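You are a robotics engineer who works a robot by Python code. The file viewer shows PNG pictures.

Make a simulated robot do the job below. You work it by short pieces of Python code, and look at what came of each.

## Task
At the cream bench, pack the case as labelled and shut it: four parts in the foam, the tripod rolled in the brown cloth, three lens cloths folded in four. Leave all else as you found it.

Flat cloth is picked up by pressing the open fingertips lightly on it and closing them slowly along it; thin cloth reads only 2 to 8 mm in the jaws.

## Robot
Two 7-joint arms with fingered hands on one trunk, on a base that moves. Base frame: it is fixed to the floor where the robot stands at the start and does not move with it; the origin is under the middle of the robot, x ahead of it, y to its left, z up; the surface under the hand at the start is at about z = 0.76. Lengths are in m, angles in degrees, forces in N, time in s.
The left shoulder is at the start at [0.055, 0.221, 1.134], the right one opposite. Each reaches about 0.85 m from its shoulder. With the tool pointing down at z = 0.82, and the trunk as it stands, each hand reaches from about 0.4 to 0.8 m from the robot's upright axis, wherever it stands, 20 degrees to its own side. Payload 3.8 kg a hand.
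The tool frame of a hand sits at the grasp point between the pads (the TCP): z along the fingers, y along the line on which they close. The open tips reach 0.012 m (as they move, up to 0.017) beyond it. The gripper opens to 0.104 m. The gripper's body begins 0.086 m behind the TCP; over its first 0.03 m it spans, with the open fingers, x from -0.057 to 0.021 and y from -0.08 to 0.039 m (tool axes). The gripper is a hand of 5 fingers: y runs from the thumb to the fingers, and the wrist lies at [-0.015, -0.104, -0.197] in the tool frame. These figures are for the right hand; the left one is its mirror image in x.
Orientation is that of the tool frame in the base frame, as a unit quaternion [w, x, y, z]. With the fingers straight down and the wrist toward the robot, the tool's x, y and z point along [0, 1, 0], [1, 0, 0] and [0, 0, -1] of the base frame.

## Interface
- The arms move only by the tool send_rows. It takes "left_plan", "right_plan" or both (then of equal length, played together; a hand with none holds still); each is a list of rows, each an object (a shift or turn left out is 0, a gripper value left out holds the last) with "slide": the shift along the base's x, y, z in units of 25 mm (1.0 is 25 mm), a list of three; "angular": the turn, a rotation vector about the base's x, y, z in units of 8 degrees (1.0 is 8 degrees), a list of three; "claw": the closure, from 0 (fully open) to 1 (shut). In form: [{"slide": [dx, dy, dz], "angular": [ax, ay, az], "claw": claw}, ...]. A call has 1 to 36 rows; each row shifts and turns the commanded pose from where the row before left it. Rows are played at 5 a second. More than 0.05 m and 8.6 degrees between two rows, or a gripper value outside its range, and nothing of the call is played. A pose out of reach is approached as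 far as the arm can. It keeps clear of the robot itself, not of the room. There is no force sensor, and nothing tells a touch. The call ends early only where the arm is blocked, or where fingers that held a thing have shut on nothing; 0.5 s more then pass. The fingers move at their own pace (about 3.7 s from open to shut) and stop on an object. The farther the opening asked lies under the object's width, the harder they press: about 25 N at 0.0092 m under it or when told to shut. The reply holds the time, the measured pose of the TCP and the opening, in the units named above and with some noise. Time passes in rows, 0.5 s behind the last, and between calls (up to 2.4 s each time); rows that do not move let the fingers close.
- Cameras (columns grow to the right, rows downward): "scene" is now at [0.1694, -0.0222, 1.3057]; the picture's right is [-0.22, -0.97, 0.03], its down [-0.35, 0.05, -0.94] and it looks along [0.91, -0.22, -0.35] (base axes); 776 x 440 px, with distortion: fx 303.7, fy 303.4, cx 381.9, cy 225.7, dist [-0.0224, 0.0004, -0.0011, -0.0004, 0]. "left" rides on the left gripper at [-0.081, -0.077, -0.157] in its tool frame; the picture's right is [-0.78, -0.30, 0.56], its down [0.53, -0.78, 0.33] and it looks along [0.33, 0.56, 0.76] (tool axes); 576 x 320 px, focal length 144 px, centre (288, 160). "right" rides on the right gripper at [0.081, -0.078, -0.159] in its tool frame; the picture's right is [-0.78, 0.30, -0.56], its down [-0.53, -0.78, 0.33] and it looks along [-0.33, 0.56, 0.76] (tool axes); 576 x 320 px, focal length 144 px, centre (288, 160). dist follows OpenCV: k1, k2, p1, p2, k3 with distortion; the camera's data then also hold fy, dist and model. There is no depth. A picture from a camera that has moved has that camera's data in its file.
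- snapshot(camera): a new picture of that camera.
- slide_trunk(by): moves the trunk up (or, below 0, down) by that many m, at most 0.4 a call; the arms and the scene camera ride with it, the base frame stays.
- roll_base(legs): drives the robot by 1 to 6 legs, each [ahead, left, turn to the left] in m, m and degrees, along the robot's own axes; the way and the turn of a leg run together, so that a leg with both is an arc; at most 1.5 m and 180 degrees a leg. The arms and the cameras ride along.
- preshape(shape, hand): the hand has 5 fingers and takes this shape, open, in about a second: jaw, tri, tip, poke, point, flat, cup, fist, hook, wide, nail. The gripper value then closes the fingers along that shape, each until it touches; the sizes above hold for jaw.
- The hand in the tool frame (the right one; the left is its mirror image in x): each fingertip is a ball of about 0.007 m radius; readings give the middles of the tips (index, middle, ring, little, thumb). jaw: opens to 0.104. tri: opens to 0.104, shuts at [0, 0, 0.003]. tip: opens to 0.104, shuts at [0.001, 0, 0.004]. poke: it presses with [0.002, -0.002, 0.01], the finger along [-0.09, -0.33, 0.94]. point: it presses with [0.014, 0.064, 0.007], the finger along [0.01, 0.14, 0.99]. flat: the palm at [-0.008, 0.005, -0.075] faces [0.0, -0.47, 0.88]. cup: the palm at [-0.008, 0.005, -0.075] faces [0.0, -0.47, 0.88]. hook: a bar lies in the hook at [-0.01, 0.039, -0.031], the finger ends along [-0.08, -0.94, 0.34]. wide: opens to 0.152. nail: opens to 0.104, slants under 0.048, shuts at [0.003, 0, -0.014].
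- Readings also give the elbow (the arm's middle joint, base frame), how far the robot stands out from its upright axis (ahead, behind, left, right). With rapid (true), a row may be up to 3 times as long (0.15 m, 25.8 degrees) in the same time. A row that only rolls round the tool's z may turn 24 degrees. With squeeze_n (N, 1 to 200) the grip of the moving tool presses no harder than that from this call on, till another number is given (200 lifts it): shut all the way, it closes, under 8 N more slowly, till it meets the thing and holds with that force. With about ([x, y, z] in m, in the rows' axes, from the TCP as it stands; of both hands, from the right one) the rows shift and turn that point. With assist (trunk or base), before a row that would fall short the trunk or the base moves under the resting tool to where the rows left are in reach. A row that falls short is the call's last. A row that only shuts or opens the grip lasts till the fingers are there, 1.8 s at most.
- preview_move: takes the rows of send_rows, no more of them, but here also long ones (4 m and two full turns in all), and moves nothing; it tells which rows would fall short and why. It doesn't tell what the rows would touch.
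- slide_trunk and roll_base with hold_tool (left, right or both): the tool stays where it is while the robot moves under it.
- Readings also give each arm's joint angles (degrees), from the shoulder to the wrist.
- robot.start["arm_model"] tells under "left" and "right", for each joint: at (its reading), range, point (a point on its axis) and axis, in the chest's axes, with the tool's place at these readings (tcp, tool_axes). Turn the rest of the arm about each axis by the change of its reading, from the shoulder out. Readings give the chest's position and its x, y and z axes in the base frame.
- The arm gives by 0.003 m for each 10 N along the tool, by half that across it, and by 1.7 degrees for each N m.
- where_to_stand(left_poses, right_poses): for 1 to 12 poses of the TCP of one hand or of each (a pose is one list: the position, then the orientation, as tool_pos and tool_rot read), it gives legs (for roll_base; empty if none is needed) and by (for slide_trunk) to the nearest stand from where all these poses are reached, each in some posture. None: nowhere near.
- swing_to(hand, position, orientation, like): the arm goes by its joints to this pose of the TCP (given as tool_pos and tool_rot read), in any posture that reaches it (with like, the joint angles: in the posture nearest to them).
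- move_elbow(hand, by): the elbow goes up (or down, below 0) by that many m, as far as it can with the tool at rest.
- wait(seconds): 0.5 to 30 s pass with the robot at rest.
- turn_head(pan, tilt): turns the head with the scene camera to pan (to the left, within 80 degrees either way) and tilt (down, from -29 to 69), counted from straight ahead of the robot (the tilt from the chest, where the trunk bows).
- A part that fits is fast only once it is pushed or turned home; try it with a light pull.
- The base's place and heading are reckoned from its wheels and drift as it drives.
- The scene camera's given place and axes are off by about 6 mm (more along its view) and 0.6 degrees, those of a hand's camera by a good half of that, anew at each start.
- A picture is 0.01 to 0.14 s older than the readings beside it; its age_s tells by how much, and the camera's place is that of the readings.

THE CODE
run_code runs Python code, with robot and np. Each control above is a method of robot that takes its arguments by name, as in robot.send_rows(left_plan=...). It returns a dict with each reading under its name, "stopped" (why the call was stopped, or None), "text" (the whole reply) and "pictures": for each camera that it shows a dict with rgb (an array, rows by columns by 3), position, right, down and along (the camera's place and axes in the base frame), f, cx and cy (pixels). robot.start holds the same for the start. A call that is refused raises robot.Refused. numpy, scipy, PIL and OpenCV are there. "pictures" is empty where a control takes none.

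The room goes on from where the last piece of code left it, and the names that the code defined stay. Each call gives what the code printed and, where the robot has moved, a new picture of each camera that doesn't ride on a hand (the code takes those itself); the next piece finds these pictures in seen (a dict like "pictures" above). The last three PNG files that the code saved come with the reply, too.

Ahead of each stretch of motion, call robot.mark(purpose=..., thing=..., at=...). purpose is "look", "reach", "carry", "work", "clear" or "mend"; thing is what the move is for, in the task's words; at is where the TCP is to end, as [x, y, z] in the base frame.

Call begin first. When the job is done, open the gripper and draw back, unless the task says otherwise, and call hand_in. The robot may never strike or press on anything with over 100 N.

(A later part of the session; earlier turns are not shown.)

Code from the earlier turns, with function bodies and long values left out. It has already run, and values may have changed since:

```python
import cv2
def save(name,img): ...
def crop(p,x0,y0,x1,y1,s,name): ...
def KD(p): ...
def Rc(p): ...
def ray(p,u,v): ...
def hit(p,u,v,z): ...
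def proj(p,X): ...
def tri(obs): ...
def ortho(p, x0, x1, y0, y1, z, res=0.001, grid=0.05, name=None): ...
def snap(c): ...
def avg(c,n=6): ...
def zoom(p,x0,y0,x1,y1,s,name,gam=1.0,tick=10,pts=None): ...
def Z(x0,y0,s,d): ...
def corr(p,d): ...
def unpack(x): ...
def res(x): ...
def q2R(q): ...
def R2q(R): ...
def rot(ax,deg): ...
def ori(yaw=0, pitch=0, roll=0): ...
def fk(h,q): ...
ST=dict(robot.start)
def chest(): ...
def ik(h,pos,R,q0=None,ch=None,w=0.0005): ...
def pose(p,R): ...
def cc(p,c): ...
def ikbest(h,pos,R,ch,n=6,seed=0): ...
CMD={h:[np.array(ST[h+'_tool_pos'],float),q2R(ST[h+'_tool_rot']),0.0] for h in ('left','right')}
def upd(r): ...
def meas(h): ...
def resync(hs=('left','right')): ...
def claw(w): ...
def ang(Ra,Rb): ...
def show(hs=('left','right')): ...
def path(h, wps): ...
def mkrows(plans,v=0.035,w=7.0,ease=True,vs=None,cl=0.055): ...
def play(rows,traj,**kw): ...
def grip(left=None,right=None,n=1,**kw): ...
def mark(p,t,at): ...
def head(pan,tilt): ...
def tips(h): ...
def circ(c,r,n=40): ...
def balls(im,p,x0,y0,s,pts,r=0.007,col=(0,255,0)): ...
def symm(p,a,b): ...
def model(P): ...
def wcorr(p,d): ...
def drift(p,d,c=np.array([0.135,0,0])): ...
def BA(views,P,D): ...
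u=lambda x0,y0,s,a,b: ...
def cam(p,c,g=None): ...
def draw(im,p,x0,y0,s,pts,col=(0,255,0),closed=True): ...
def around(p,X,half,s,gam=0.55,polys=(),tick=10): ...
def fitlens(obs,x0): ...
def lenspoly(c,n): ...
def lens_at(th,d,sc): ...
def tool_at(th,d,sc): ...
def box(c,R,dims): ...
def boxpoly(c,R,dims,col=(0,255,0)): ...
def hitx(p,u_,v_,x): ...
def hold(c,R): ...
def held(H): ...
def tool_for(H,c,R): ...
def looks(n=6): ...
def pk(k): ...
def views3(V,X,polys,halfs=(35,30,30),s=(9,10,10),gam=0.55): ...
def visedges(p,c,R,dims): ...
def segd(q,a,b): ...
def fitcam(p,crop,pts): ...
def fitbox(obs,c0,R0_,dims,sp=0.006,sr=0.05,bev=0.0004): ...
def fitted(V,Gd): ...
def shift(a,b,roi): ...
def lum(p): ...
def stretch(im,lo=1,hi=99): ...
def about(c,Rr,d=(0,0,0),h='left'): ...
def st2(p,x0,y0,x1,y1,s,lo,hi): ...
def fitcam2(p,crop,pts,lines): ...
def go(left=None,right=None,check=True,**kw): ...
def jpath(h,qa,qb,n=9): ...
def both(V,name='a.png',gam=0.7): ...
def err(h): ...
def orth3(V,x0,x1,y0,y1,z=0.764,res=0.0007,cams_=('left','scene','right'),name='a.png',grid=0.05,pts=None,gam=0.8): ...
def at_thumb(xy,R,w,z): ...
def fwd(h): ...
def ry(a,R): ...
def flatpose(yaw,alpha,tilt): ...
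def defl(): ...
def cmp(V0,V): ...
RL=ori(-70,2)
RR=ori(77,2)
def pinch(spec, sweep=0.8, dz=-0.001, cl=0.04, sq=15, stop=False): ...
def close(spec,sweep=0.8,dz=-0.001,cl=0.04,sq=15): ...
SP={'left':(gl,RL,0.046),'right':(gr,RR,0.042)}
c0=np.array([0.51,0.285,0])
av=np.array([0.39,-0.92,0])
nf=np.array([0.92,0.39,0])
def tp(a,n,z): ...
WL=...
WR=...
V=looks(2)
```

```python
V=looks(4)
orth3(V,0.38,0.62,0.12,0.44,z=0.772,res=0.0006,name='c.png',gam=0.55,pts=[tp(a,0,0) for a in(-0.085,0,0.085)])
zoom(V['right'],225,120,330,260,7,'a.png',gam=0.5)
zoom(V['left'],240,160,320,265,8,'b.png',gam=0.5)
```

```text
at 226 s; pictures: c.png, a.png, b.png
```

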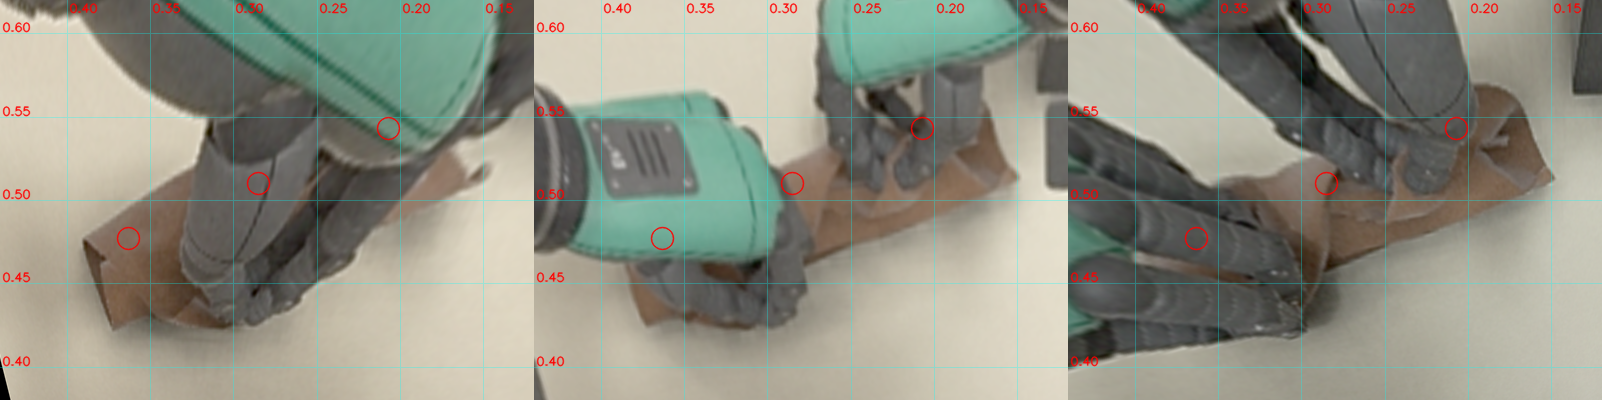

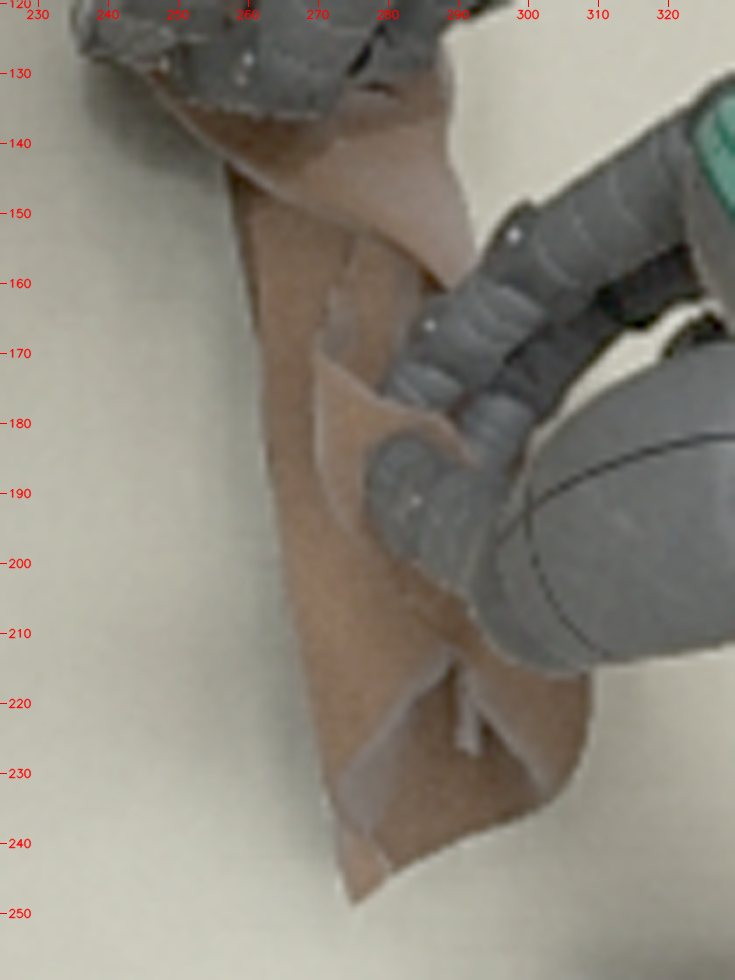

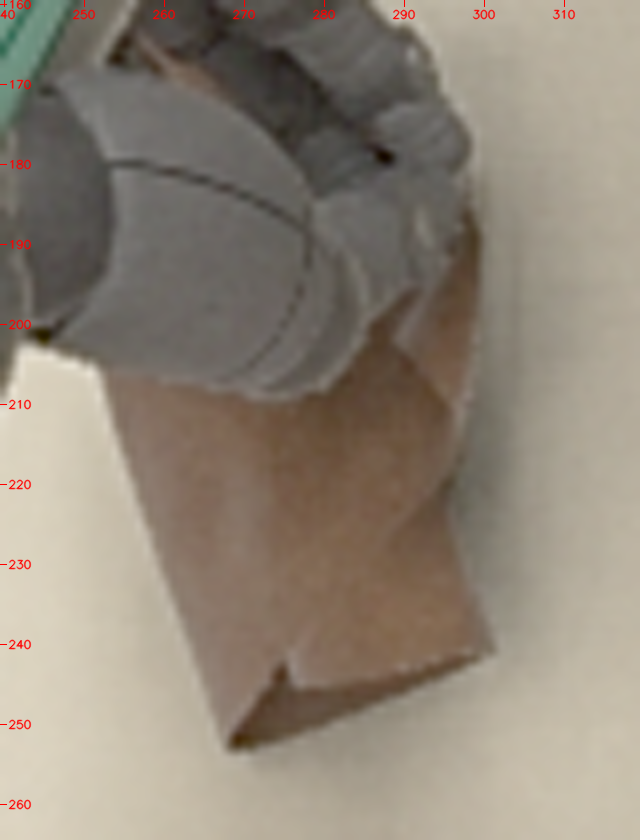

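```python
l0=CMD['left'][0].copy();r0=CMD['right'][0].copy()
mark('clear','brown cloth',l0+[0,0.06,0.1])
go(left=[(l0-nf*0.004+[0,0.008,-0.004],RL,claw(0.036))],right=[(r0-nf*0.006+[0,-0.004,-0.002],RR,claw(0.036))],cl=0.08,ease=False)
go(left=[(l0-nf*0.035+[0,0.012,0.004],RL,claw(0.04)),([0.43,0.42,0.90],ori(-60,2),claw(0.046))],
   right=[(r0-nf*0.04+[0,-0.006,0.002],RR,claw(0.04)),([0.46,0.19,0.865],ori(45,2),claw(0.07))],vs=[0.012,0.03])
show(['left','right'])
V=looks(3)
orth3(V,0.36,0.62,0.12,0.44,z=0.772,res=0.0006,name='c.png',gam=0.55)
zoom(V['scene'],280,160,460,290,6,'b.png',gam=0.6)
save('a.png',np.vstack([cv2.resize(V[c]['rgb'][20:260,140:440],None,fx=3,fy=3,interpolation=cv2.INTER_CUBIC) for c in('left','right')]))
```

```text
t 229.7 stopped None
left [0.4294 0.4185 0.9009] err [-0.6 -1.5  0.9] ang 0.3 open 0.0437 q [50.2, 96.1, -50.7, 135.4, 103.5, -43.7, -27.1] elb [0.123, 0.713, 1.1522]
right [0.4584 0.1888 0.866 ] err [-1.6 -1.2  1. ] ang 0.3 open 0.0686 q [64.2, 47.1, -71.0, 132.1, 44.9, -67.2, 37.1] elb [0.3029, -0.216, 1.0159]
at 230 s; pictures: scene, c.png, b.png, a.png
```

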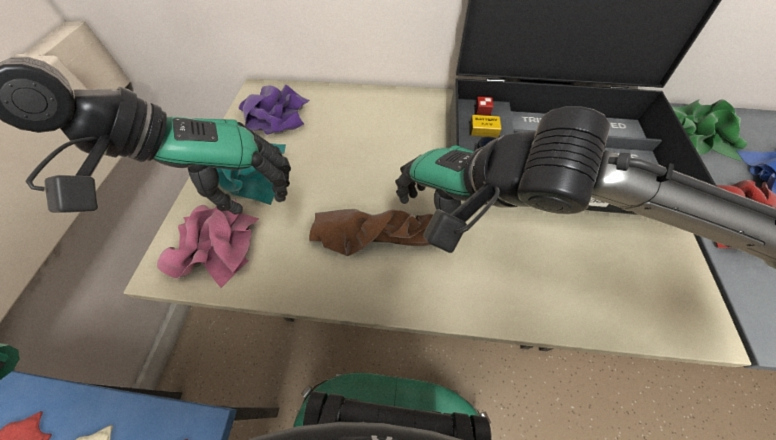

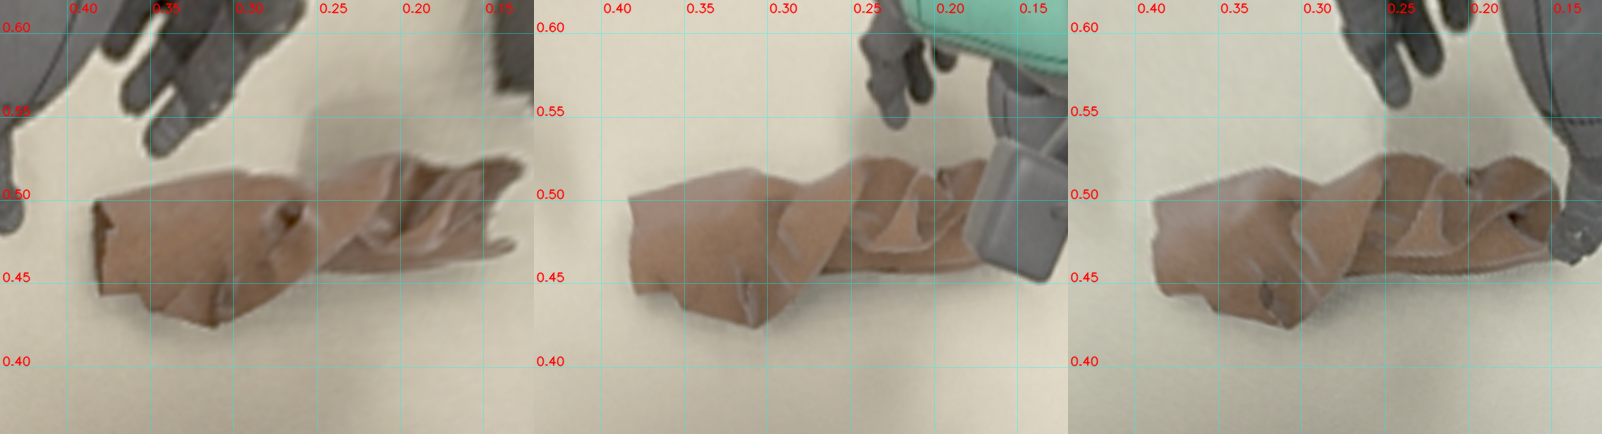

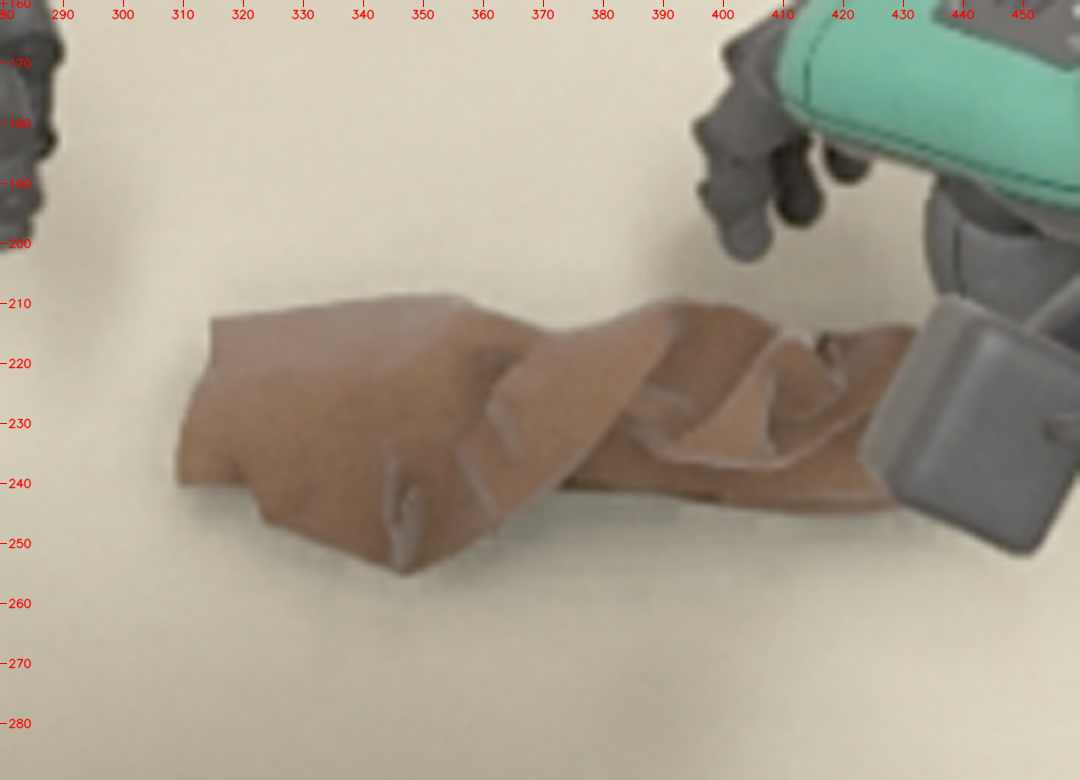

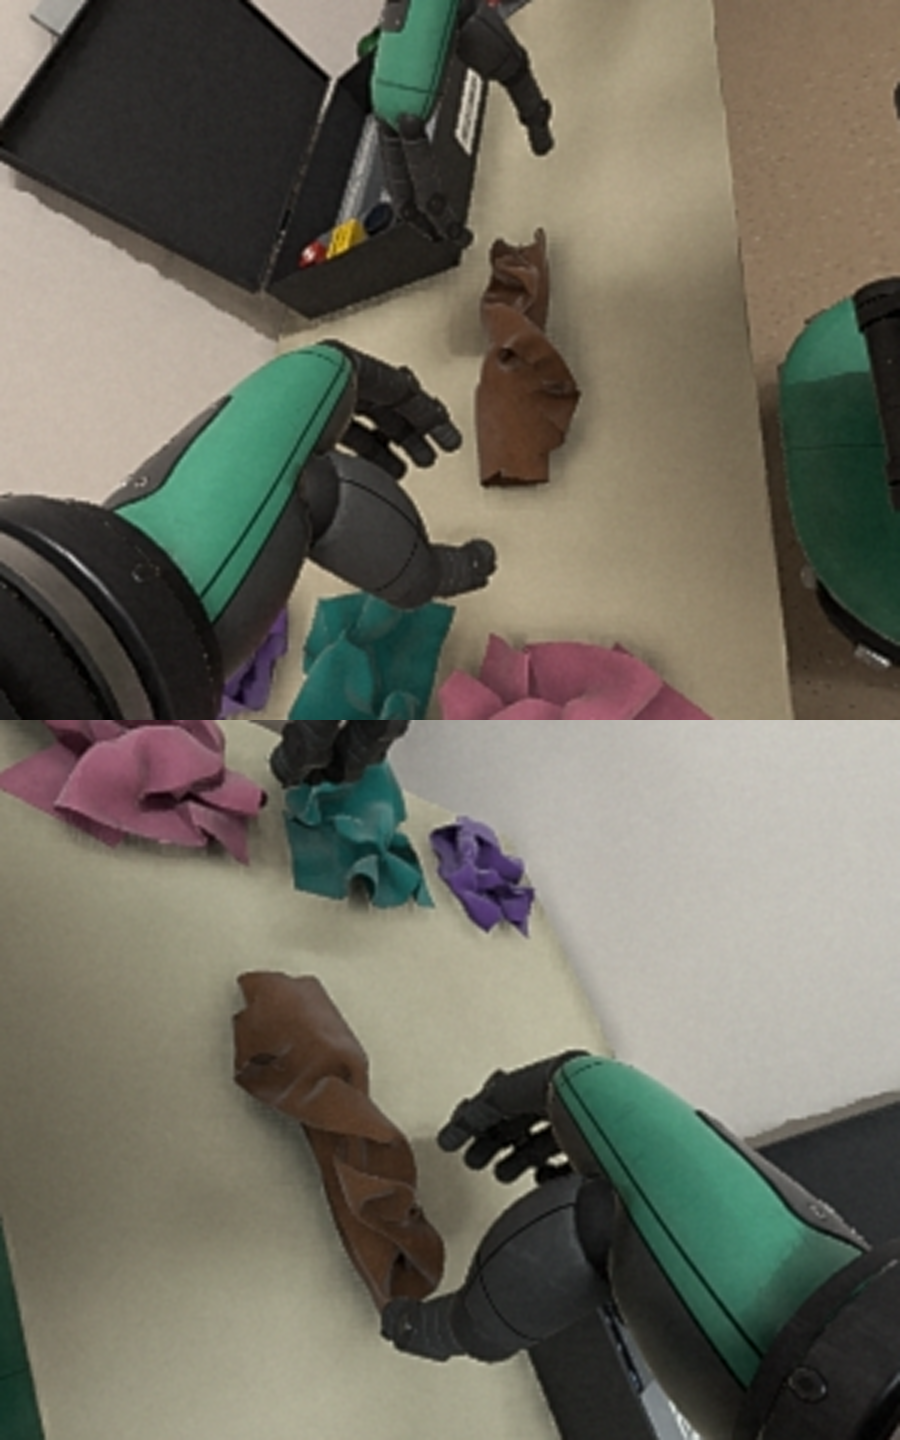

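```python
V=looks(5)
zoom(V['right'],210,95,300,225,9,'a.png',gam=0.5)
zoom(V['left'],285,88,345,188,11,'b.png',gam=0.5)
```

```text
at 230 s; pictures: a.png, b.png
```

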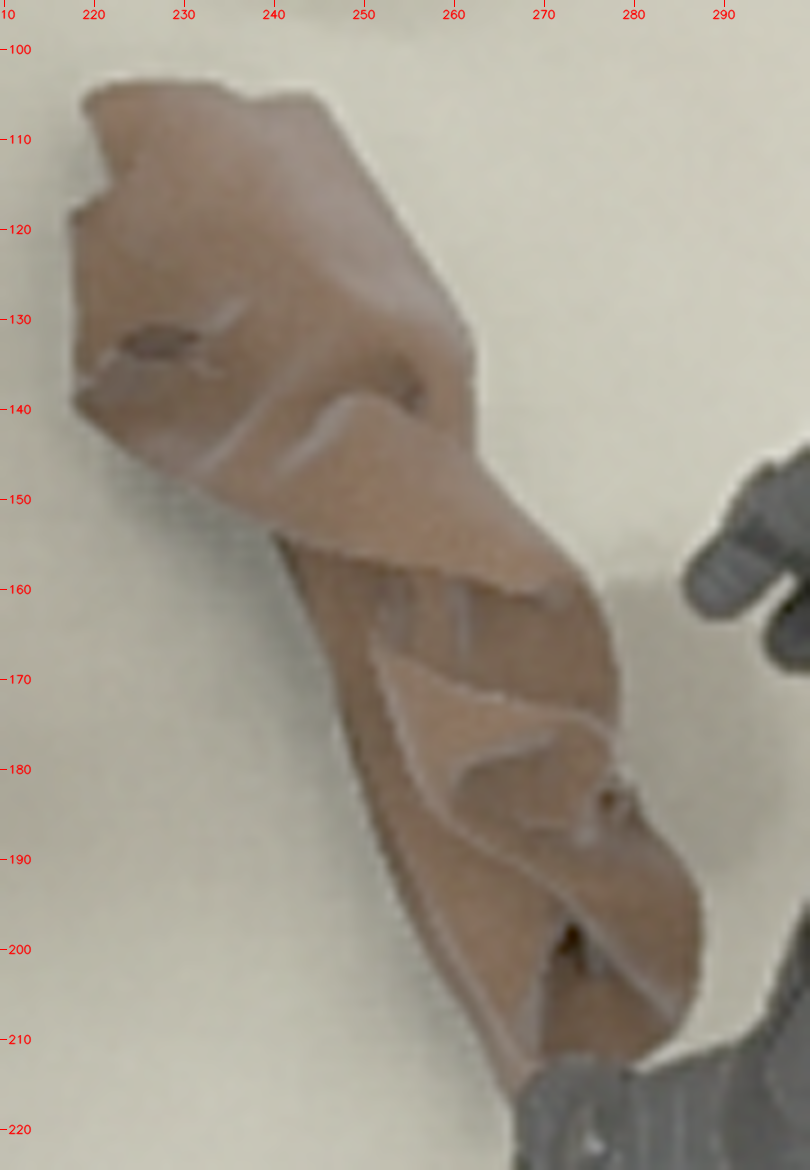

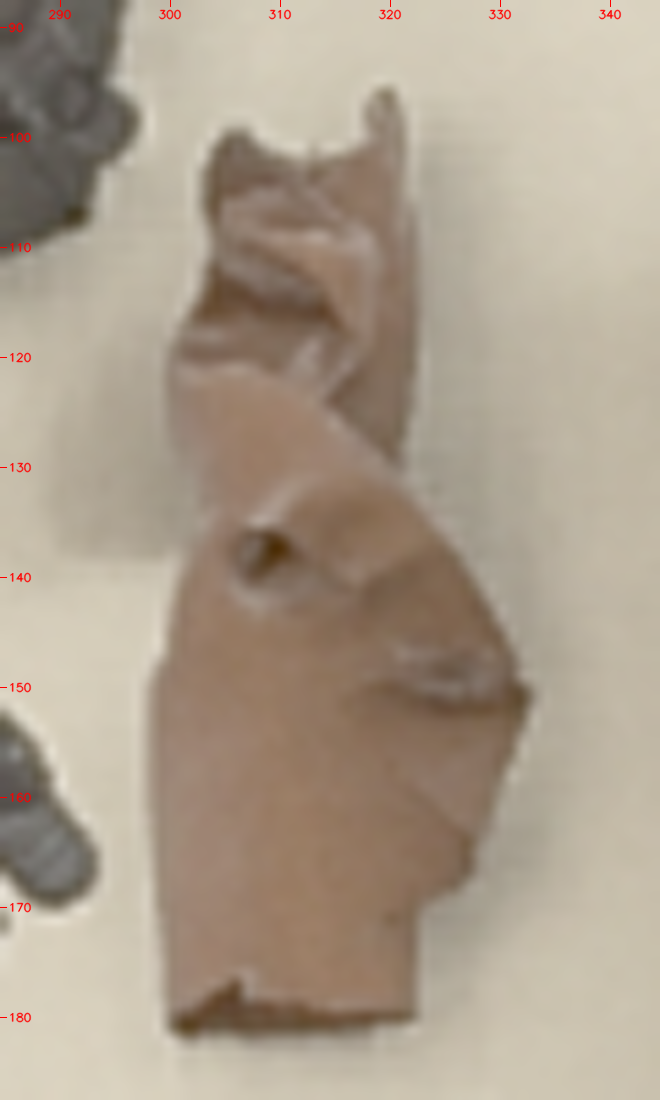

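```python
ps_=cam(V['scene'],'scene','h2');pl_=cam(V['left'],'left');pr_=cam(V['right'],'right')
zoom(V['scene'],365,195,440,255,14,'a.png',gam=0.55,tick=5)
for nm,o in {'band corner':[(pr_,272,161),(ps_,392,214),(pl_,301.5,121.5)],'pleat far':[(pr_,277,175),(ps_,411,215),(pl_,305,109)],'pleat near':[(pr_,251,167),(ps_,392,236),(pl_,317.5,119)],'tail':[(pr_,218,139),(ps_,347,255),(pl_,333,151)],'band fold':[(pr_,249,139),(ps_,361,227),(pl_,308,135)]}.items():
    print(nm,tri(o))
```

```text
band corner (array([0.4927, 0.2392, 0.8092]), [array([ 0.3, -0.1]), array([ 0.1, -0.7]), array([0.7, 0.1])])
pleat far (array([0.4855, 0.2089, 0.8181]), [array([0.2, 0.8]), array([-1.1,  0.7]), array([-0.6, -0.2])])
pleat near (array([0.4537, 0.2366, 0.8011]), [array([0.8, 0.7]), array([-1.2, -0.2]), array([ 0.5, -0.2])])
tail (array([0.4249, 0.3099, 0.768 ]), [array([0.3, 0.5]), array([-0.9,  0.3]), array([-0.2, -0.2])])
band fold (array([0.4624, 0.2862, 0.812 ]), [array([ 1. , -0.6]), array([ 0.5, -2.3]), array([2.5, 0.2])])
at 230 s; pictures: a.png
```

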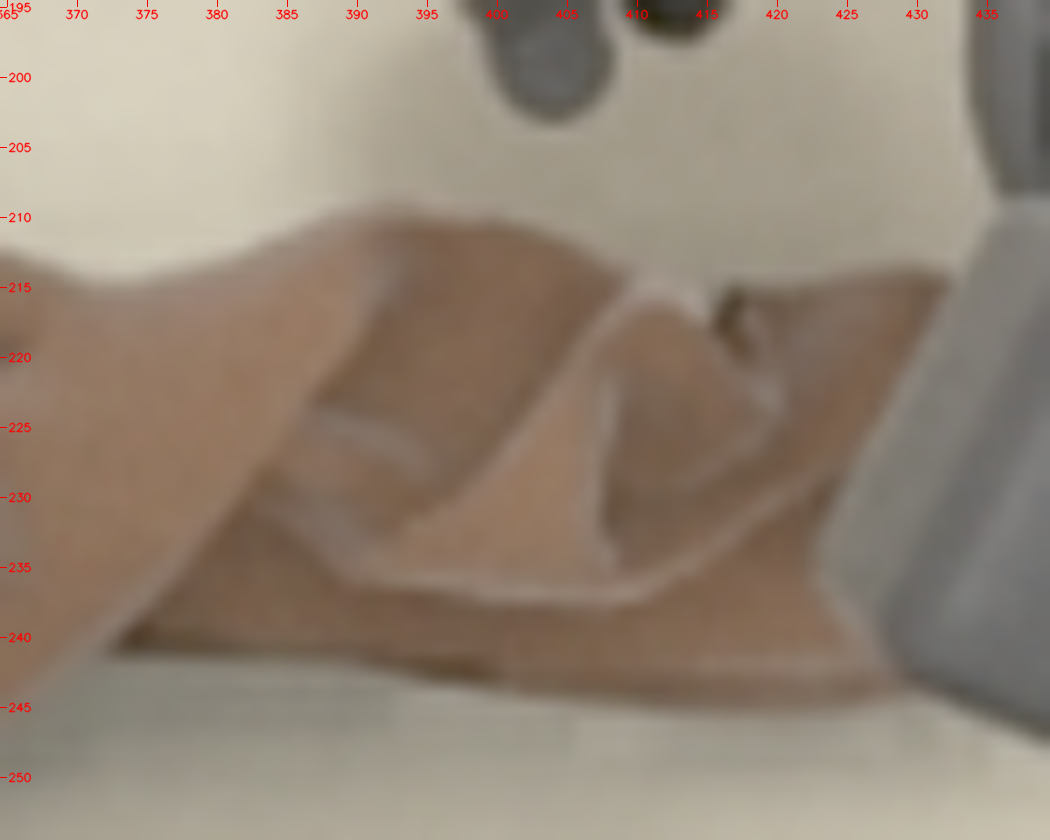

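```python
RR=ori(82,2);gh=np.array([0.489,0.226,0.8065])
mark('reach','hem of the brown cloth',gh)
go(right=[(gh+[-0.005,-0.005,0.04],ori(76,2),claw(0.052)),(gh,RR,claw(0.05))],v=0.02)
go(right=[(gh+[0,0.003,0],RR,1.0)],cl=0.055,ease=False,squeeze_n=15)
grip(right=1.0,squeeze_n=15)
show(['right']);print(ST['right_fingertips'])
V=looks(2)
zoom(V['right'],210,95,330,255,6,'a.png',gam=0.5)
zoom(V['scene'],280,160,460,290,6,'b.png',gam=0.6)
```

```text
t 234.9 stopped None
right [0.4876 0.2281 0.8068] err [-1.4 -0.9  0.3] ang 0.1 open 0.0062 q [66.6, 37.1, -75.8, 107.0, 75.8, -54.2, -19.1] elb [0.332, -0.1739, 1.006]
[[0.0057, 0.0109, 0.0038], [-0.0104, 0.0063, 0.0011], [-0.0283, 0.0053, 0.0001], [-0.0425, 0.0067, -0.0124], [0.0009, -0.0023, 0.0002]]
at 235 s; pictures: scene, a.png, b.png
```

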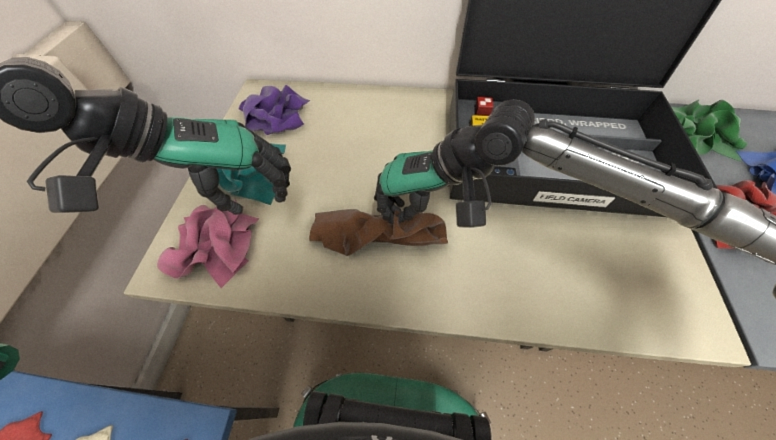

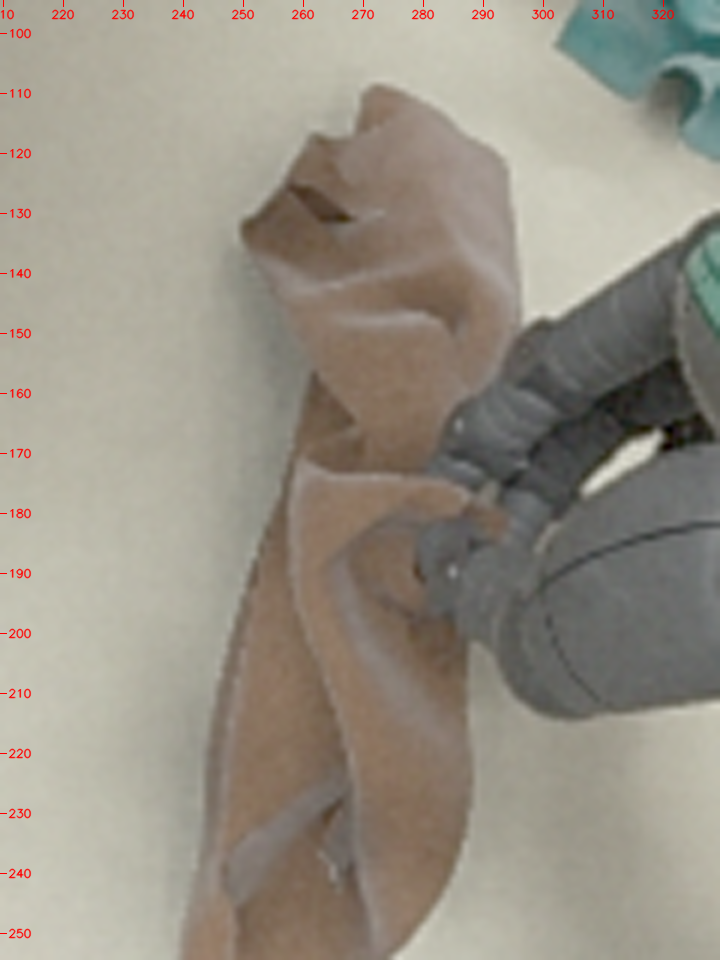

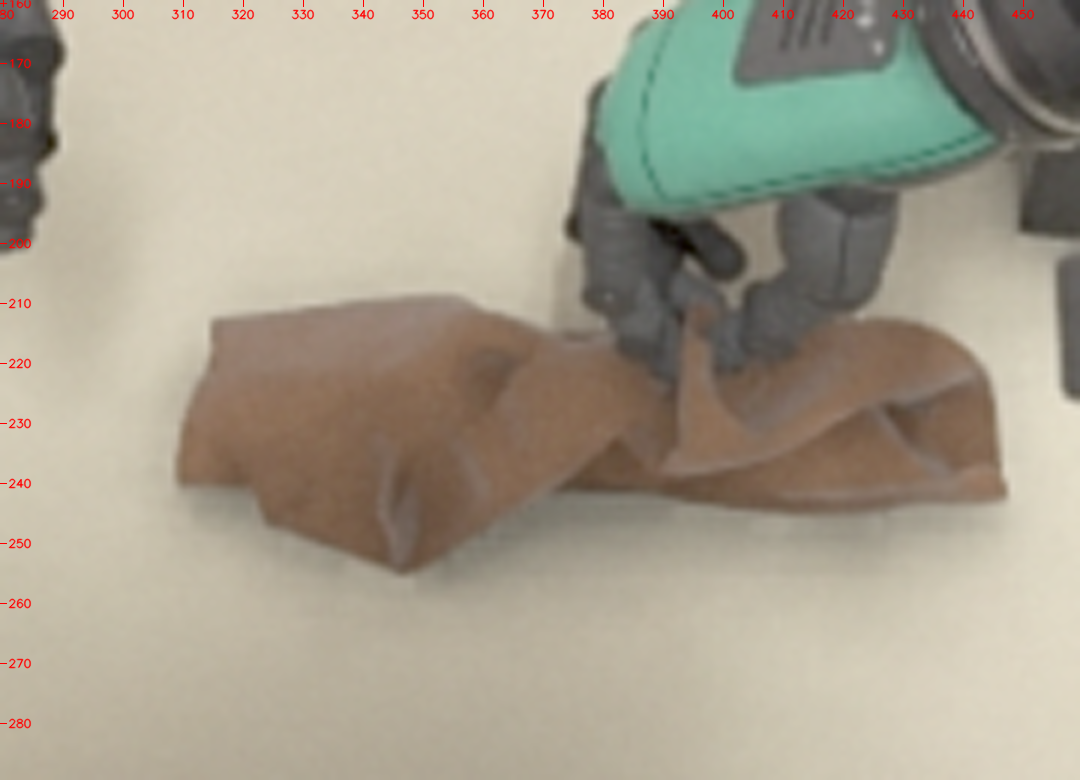

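```python
W=[([0.455,0.229,0.822],ori(82,2,-12),1.0),([0.418,0.227,0.797],ori(82,2,-25),1.0)]
mark('work','brown cloth round the tripod',W[-1][0])
go(right=W,v=0.014)
show(['right'])
V=looks(2)
zoom(V['right'],210,95,350,265,6,'a.png',gam=0.5)
zoom(V['scene'],280,160,460,290,6,'b.png',gam=0.6)
zoom(V['left'],285,78,355,188,9,'c.png',gam=0.5)
```

```text
t 236.8 stopped None
right [0.4167 0.226  0.7978] err [-1.3 -1.   0.8] ang 0.3 open 0.0055 q [57.5, 43.7, -84.5, 133.1, 23.8, -55.8, 5.1] elb [0.2931, -0.202, 0.9819]
at 237 s; pictures: scene, a.png, b.png, c.png
```

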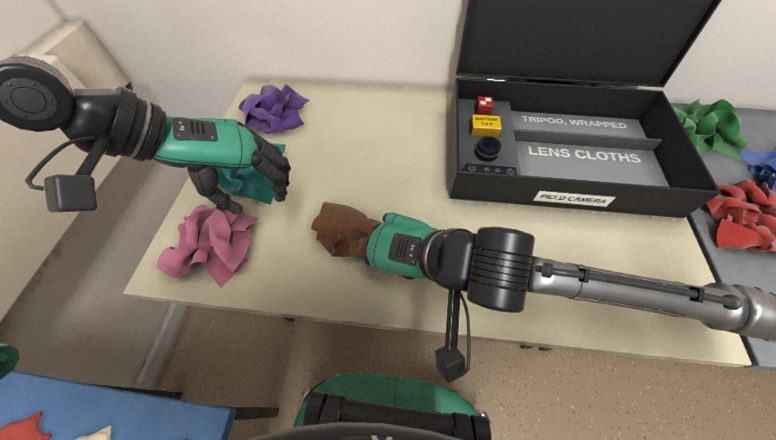

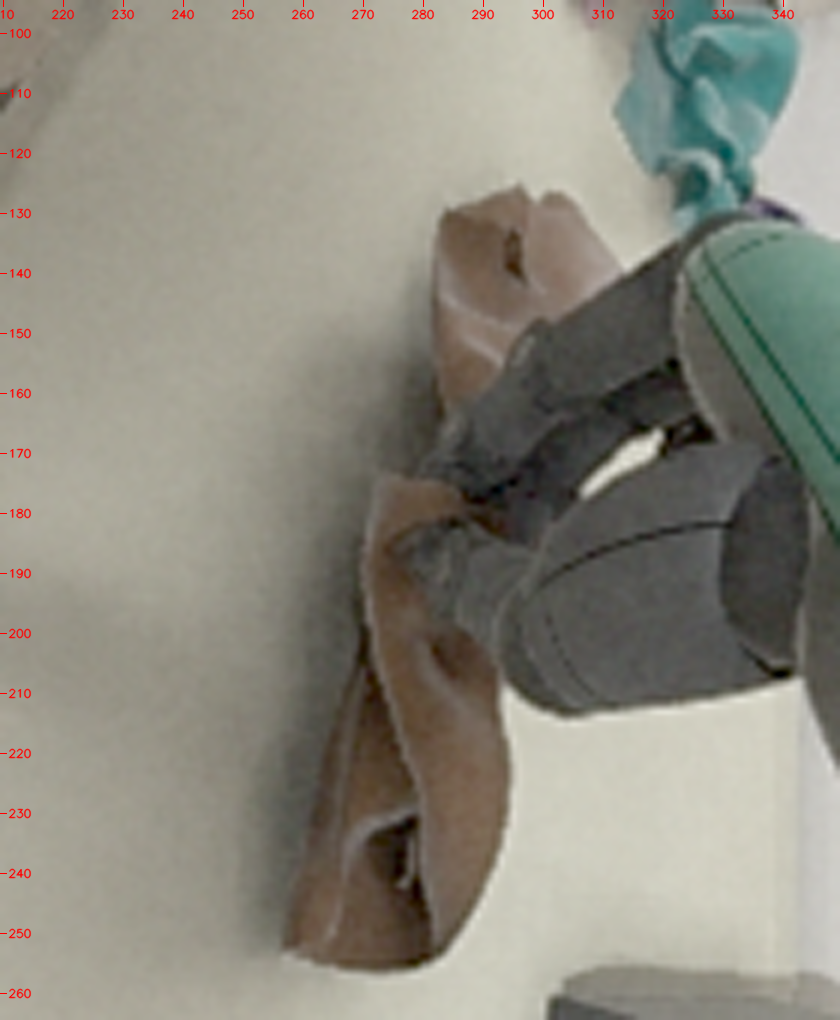

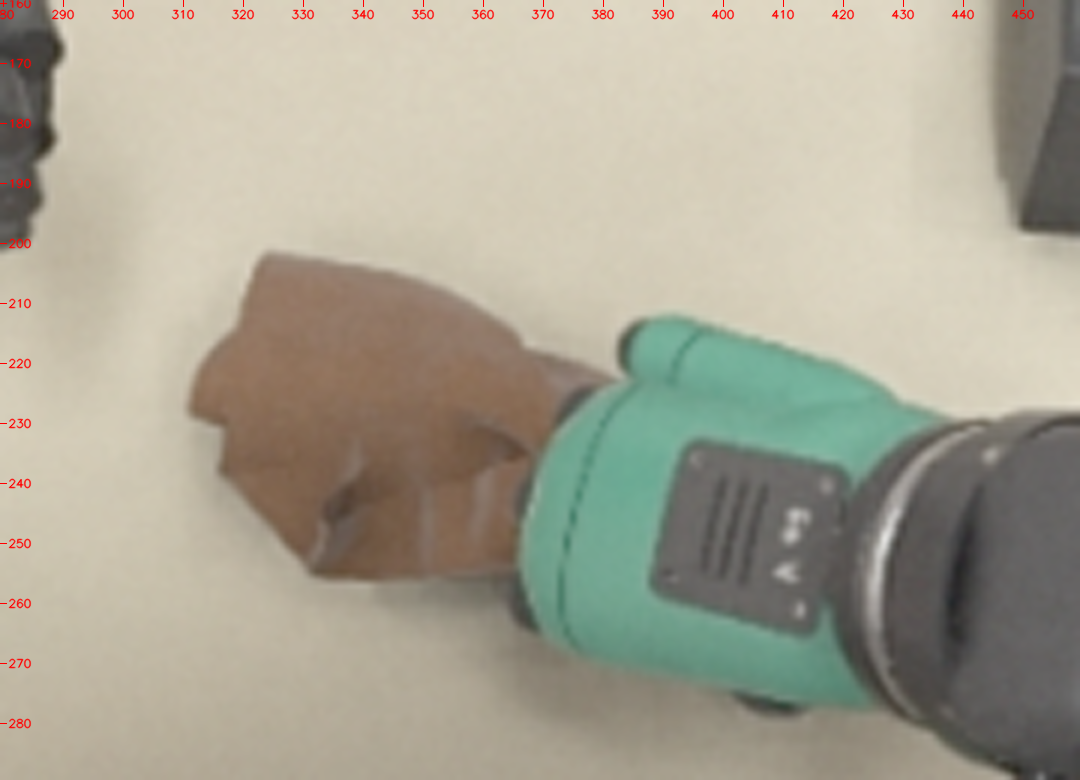

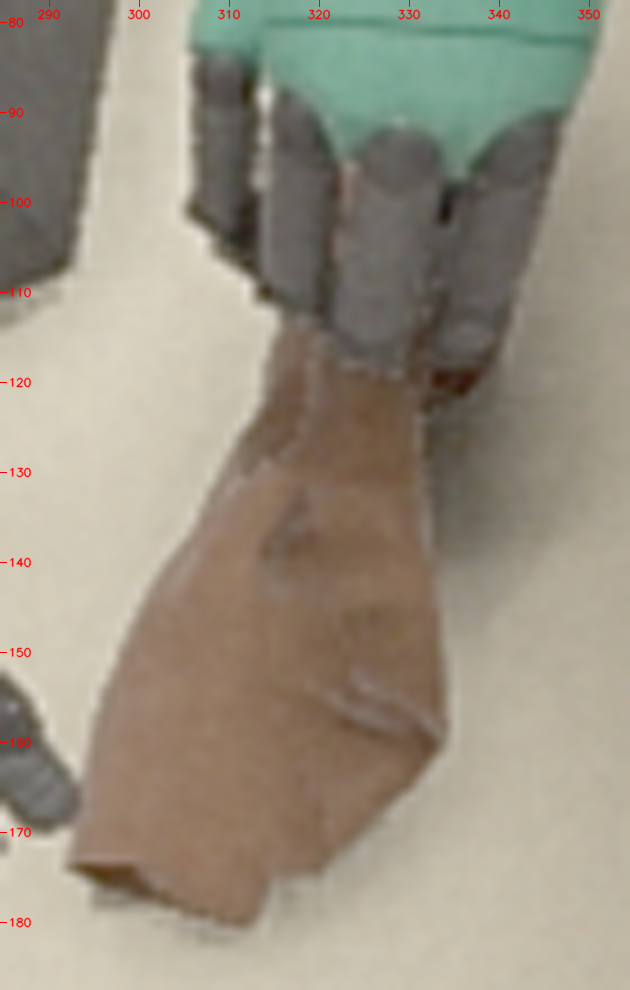

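```python
r0=CMD['right'][0].copy()
mark('clear','brown cloth',[0.49,0.17,0.875])
go(right=[(r0+[-0.002,-0.002,-0.002],ori(82,2,-25),claw(0.03))],cl=0.08,ease=False)
go(right=[(r0+[0.0,-0.005,0.04],ori(72,2,-18),claw(0.05)),([0.475,0.165,0.875],ori(30,4,0),claw(0.085))])
show(['right'])
V=looks(3)
orth3(V,0.36,0.58,0.12,0.44,z=0.772,res=0.0006,name='c.png',gam=0.55)
zoom(V['scene'],280,160,460,290,6,'b.png',gam=0.6)
save('a.png',np.hstack([zoom(V['left'],280,80,360,190,8,None,gam=0.5),zoom(V['right'],170,90,280,200,8,None,gam=0.5)]))
```

```text
t 241.4 stopped None
right [0.4736 0.1636 0.8752] err [-1.4 -1.4  0.2] ang 0.2 open 0.0842 q [55.1, 46.4, -61.9, 135.0, 34.8, -77.2, 47.1] elb [0.2851, -0.2149, 0.991]
at 241 s; pictures: scene, c.png, b.png, a.png
```

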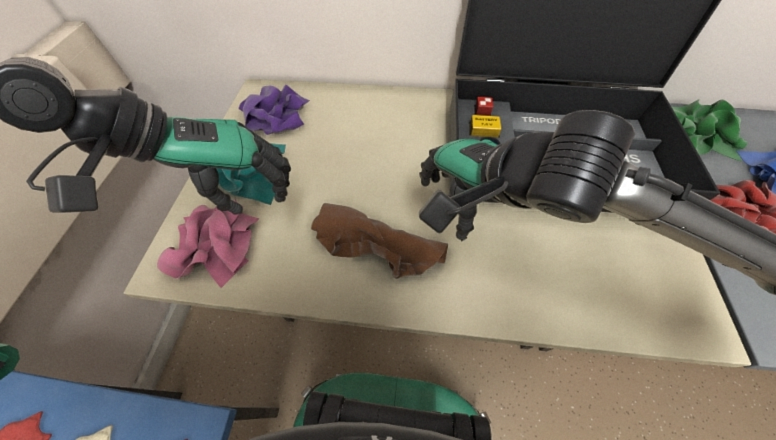

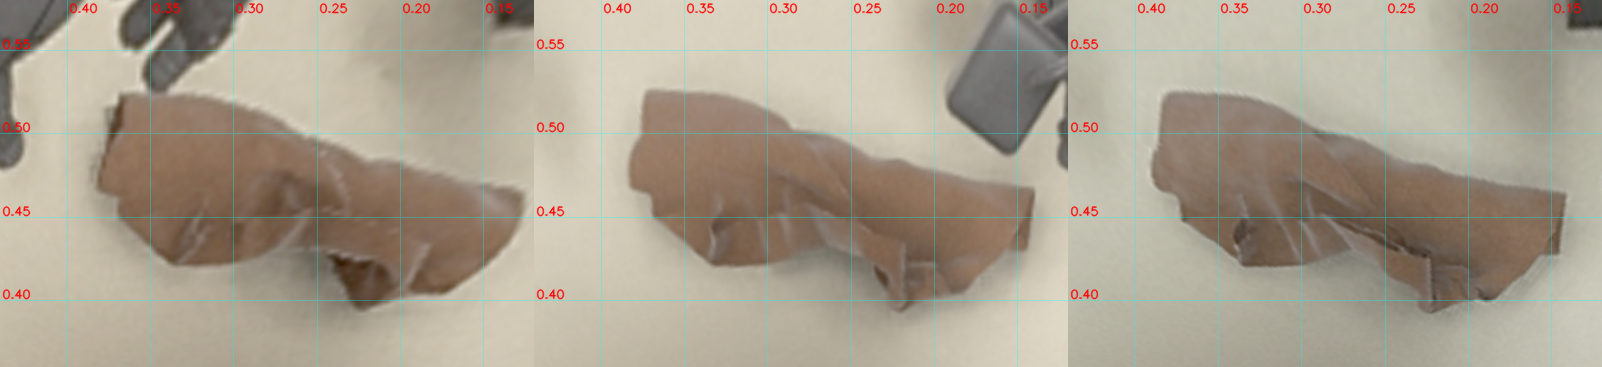

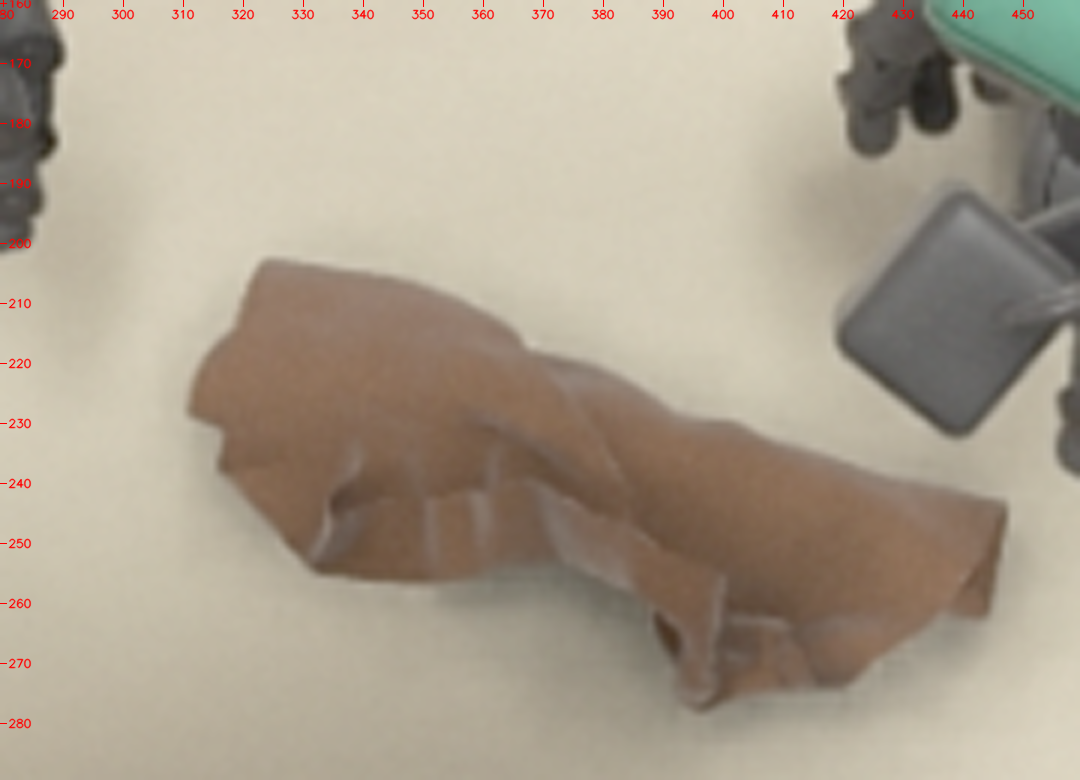

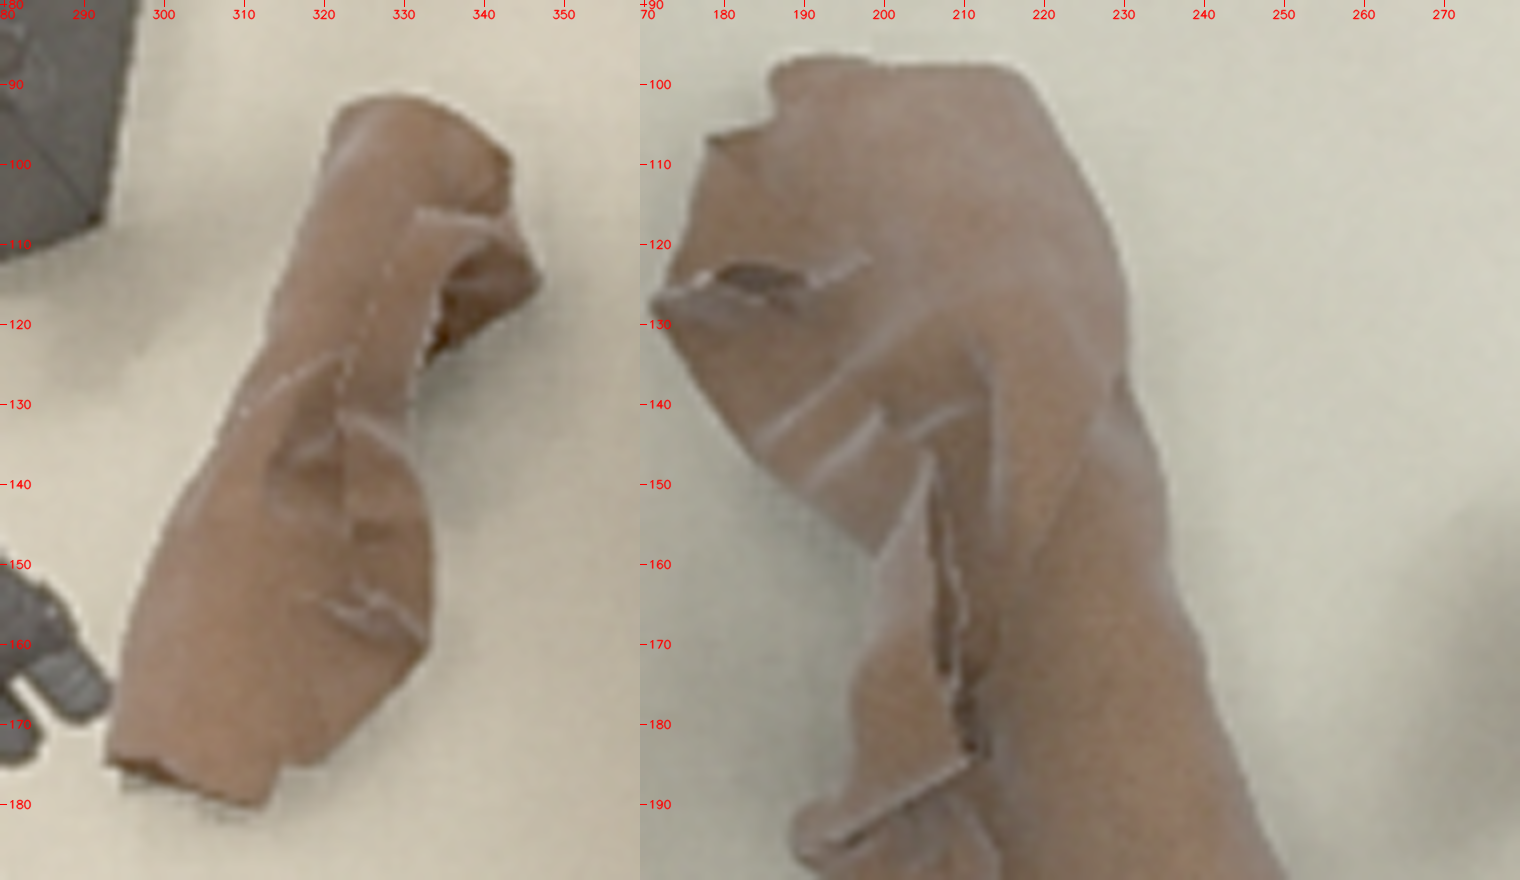

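```python
RG=ori(-14,0);g=np.array([0.474,0.268,0.7715])
for pos,R in((g,RG),([0.78,-0.137,0.80],ori(1,12))):
    q,e,pts=ik('right',pos,R);print(np.round(q),e)
mark('reach','tripod rolled in the brown cloth',g)
W=[(g+[0,-0.01,0.06],ori(-8,1),claw(0.066)),(g+[0,0,0.03],RG,claw(0.062)),(g,RG,claw(0.062))]
go(right=W,left=[([0.44,0.45,0.91],ori(-55,2),claw(0.046)),([0.45,0.47,0.915],ori(-52,2),claw(0.046)),([0.455,0.48,0.92],ori(-50,2),claw(0.046))],vs=[0.03,0.02,0.012])
show(['left','right'])
V=looks(2)
save('a.png',np.hstack([zoom(V['left'],260,50,400,190,6,None,gam=0.5),zoom(V['right'],190,110,350,250,6,None,gam=0.5)]))
```

```text
[  49.    9.  -76.  105.    4. -105.   87.] 8.113192844172305e-05
[ 63.  43. -54.  62.  49. -38.  19.] 0.00016746986525254009
t 244.0 stopped None
left [0.4551 0.4788 0.9203] err [ 0.1 -1.2  0.3] ang 0.3 open 0.0437 q [52.0, 102.0, -50.7, 129.4, 110.9, -43.2, -29.2] elb [0.1019, 0.711, 1.1751]
right [0.4728 0.2674 0.7717] err [-1.2 -0.6  0.2] ang 0.4 open 0.0624 q [50.2, 9.8, -76.6, 105.2, 5.3, -105.2, 88.3] elb [0.314, -0.042, 0.918]
at 244 s; pictures: scene, a.png
```

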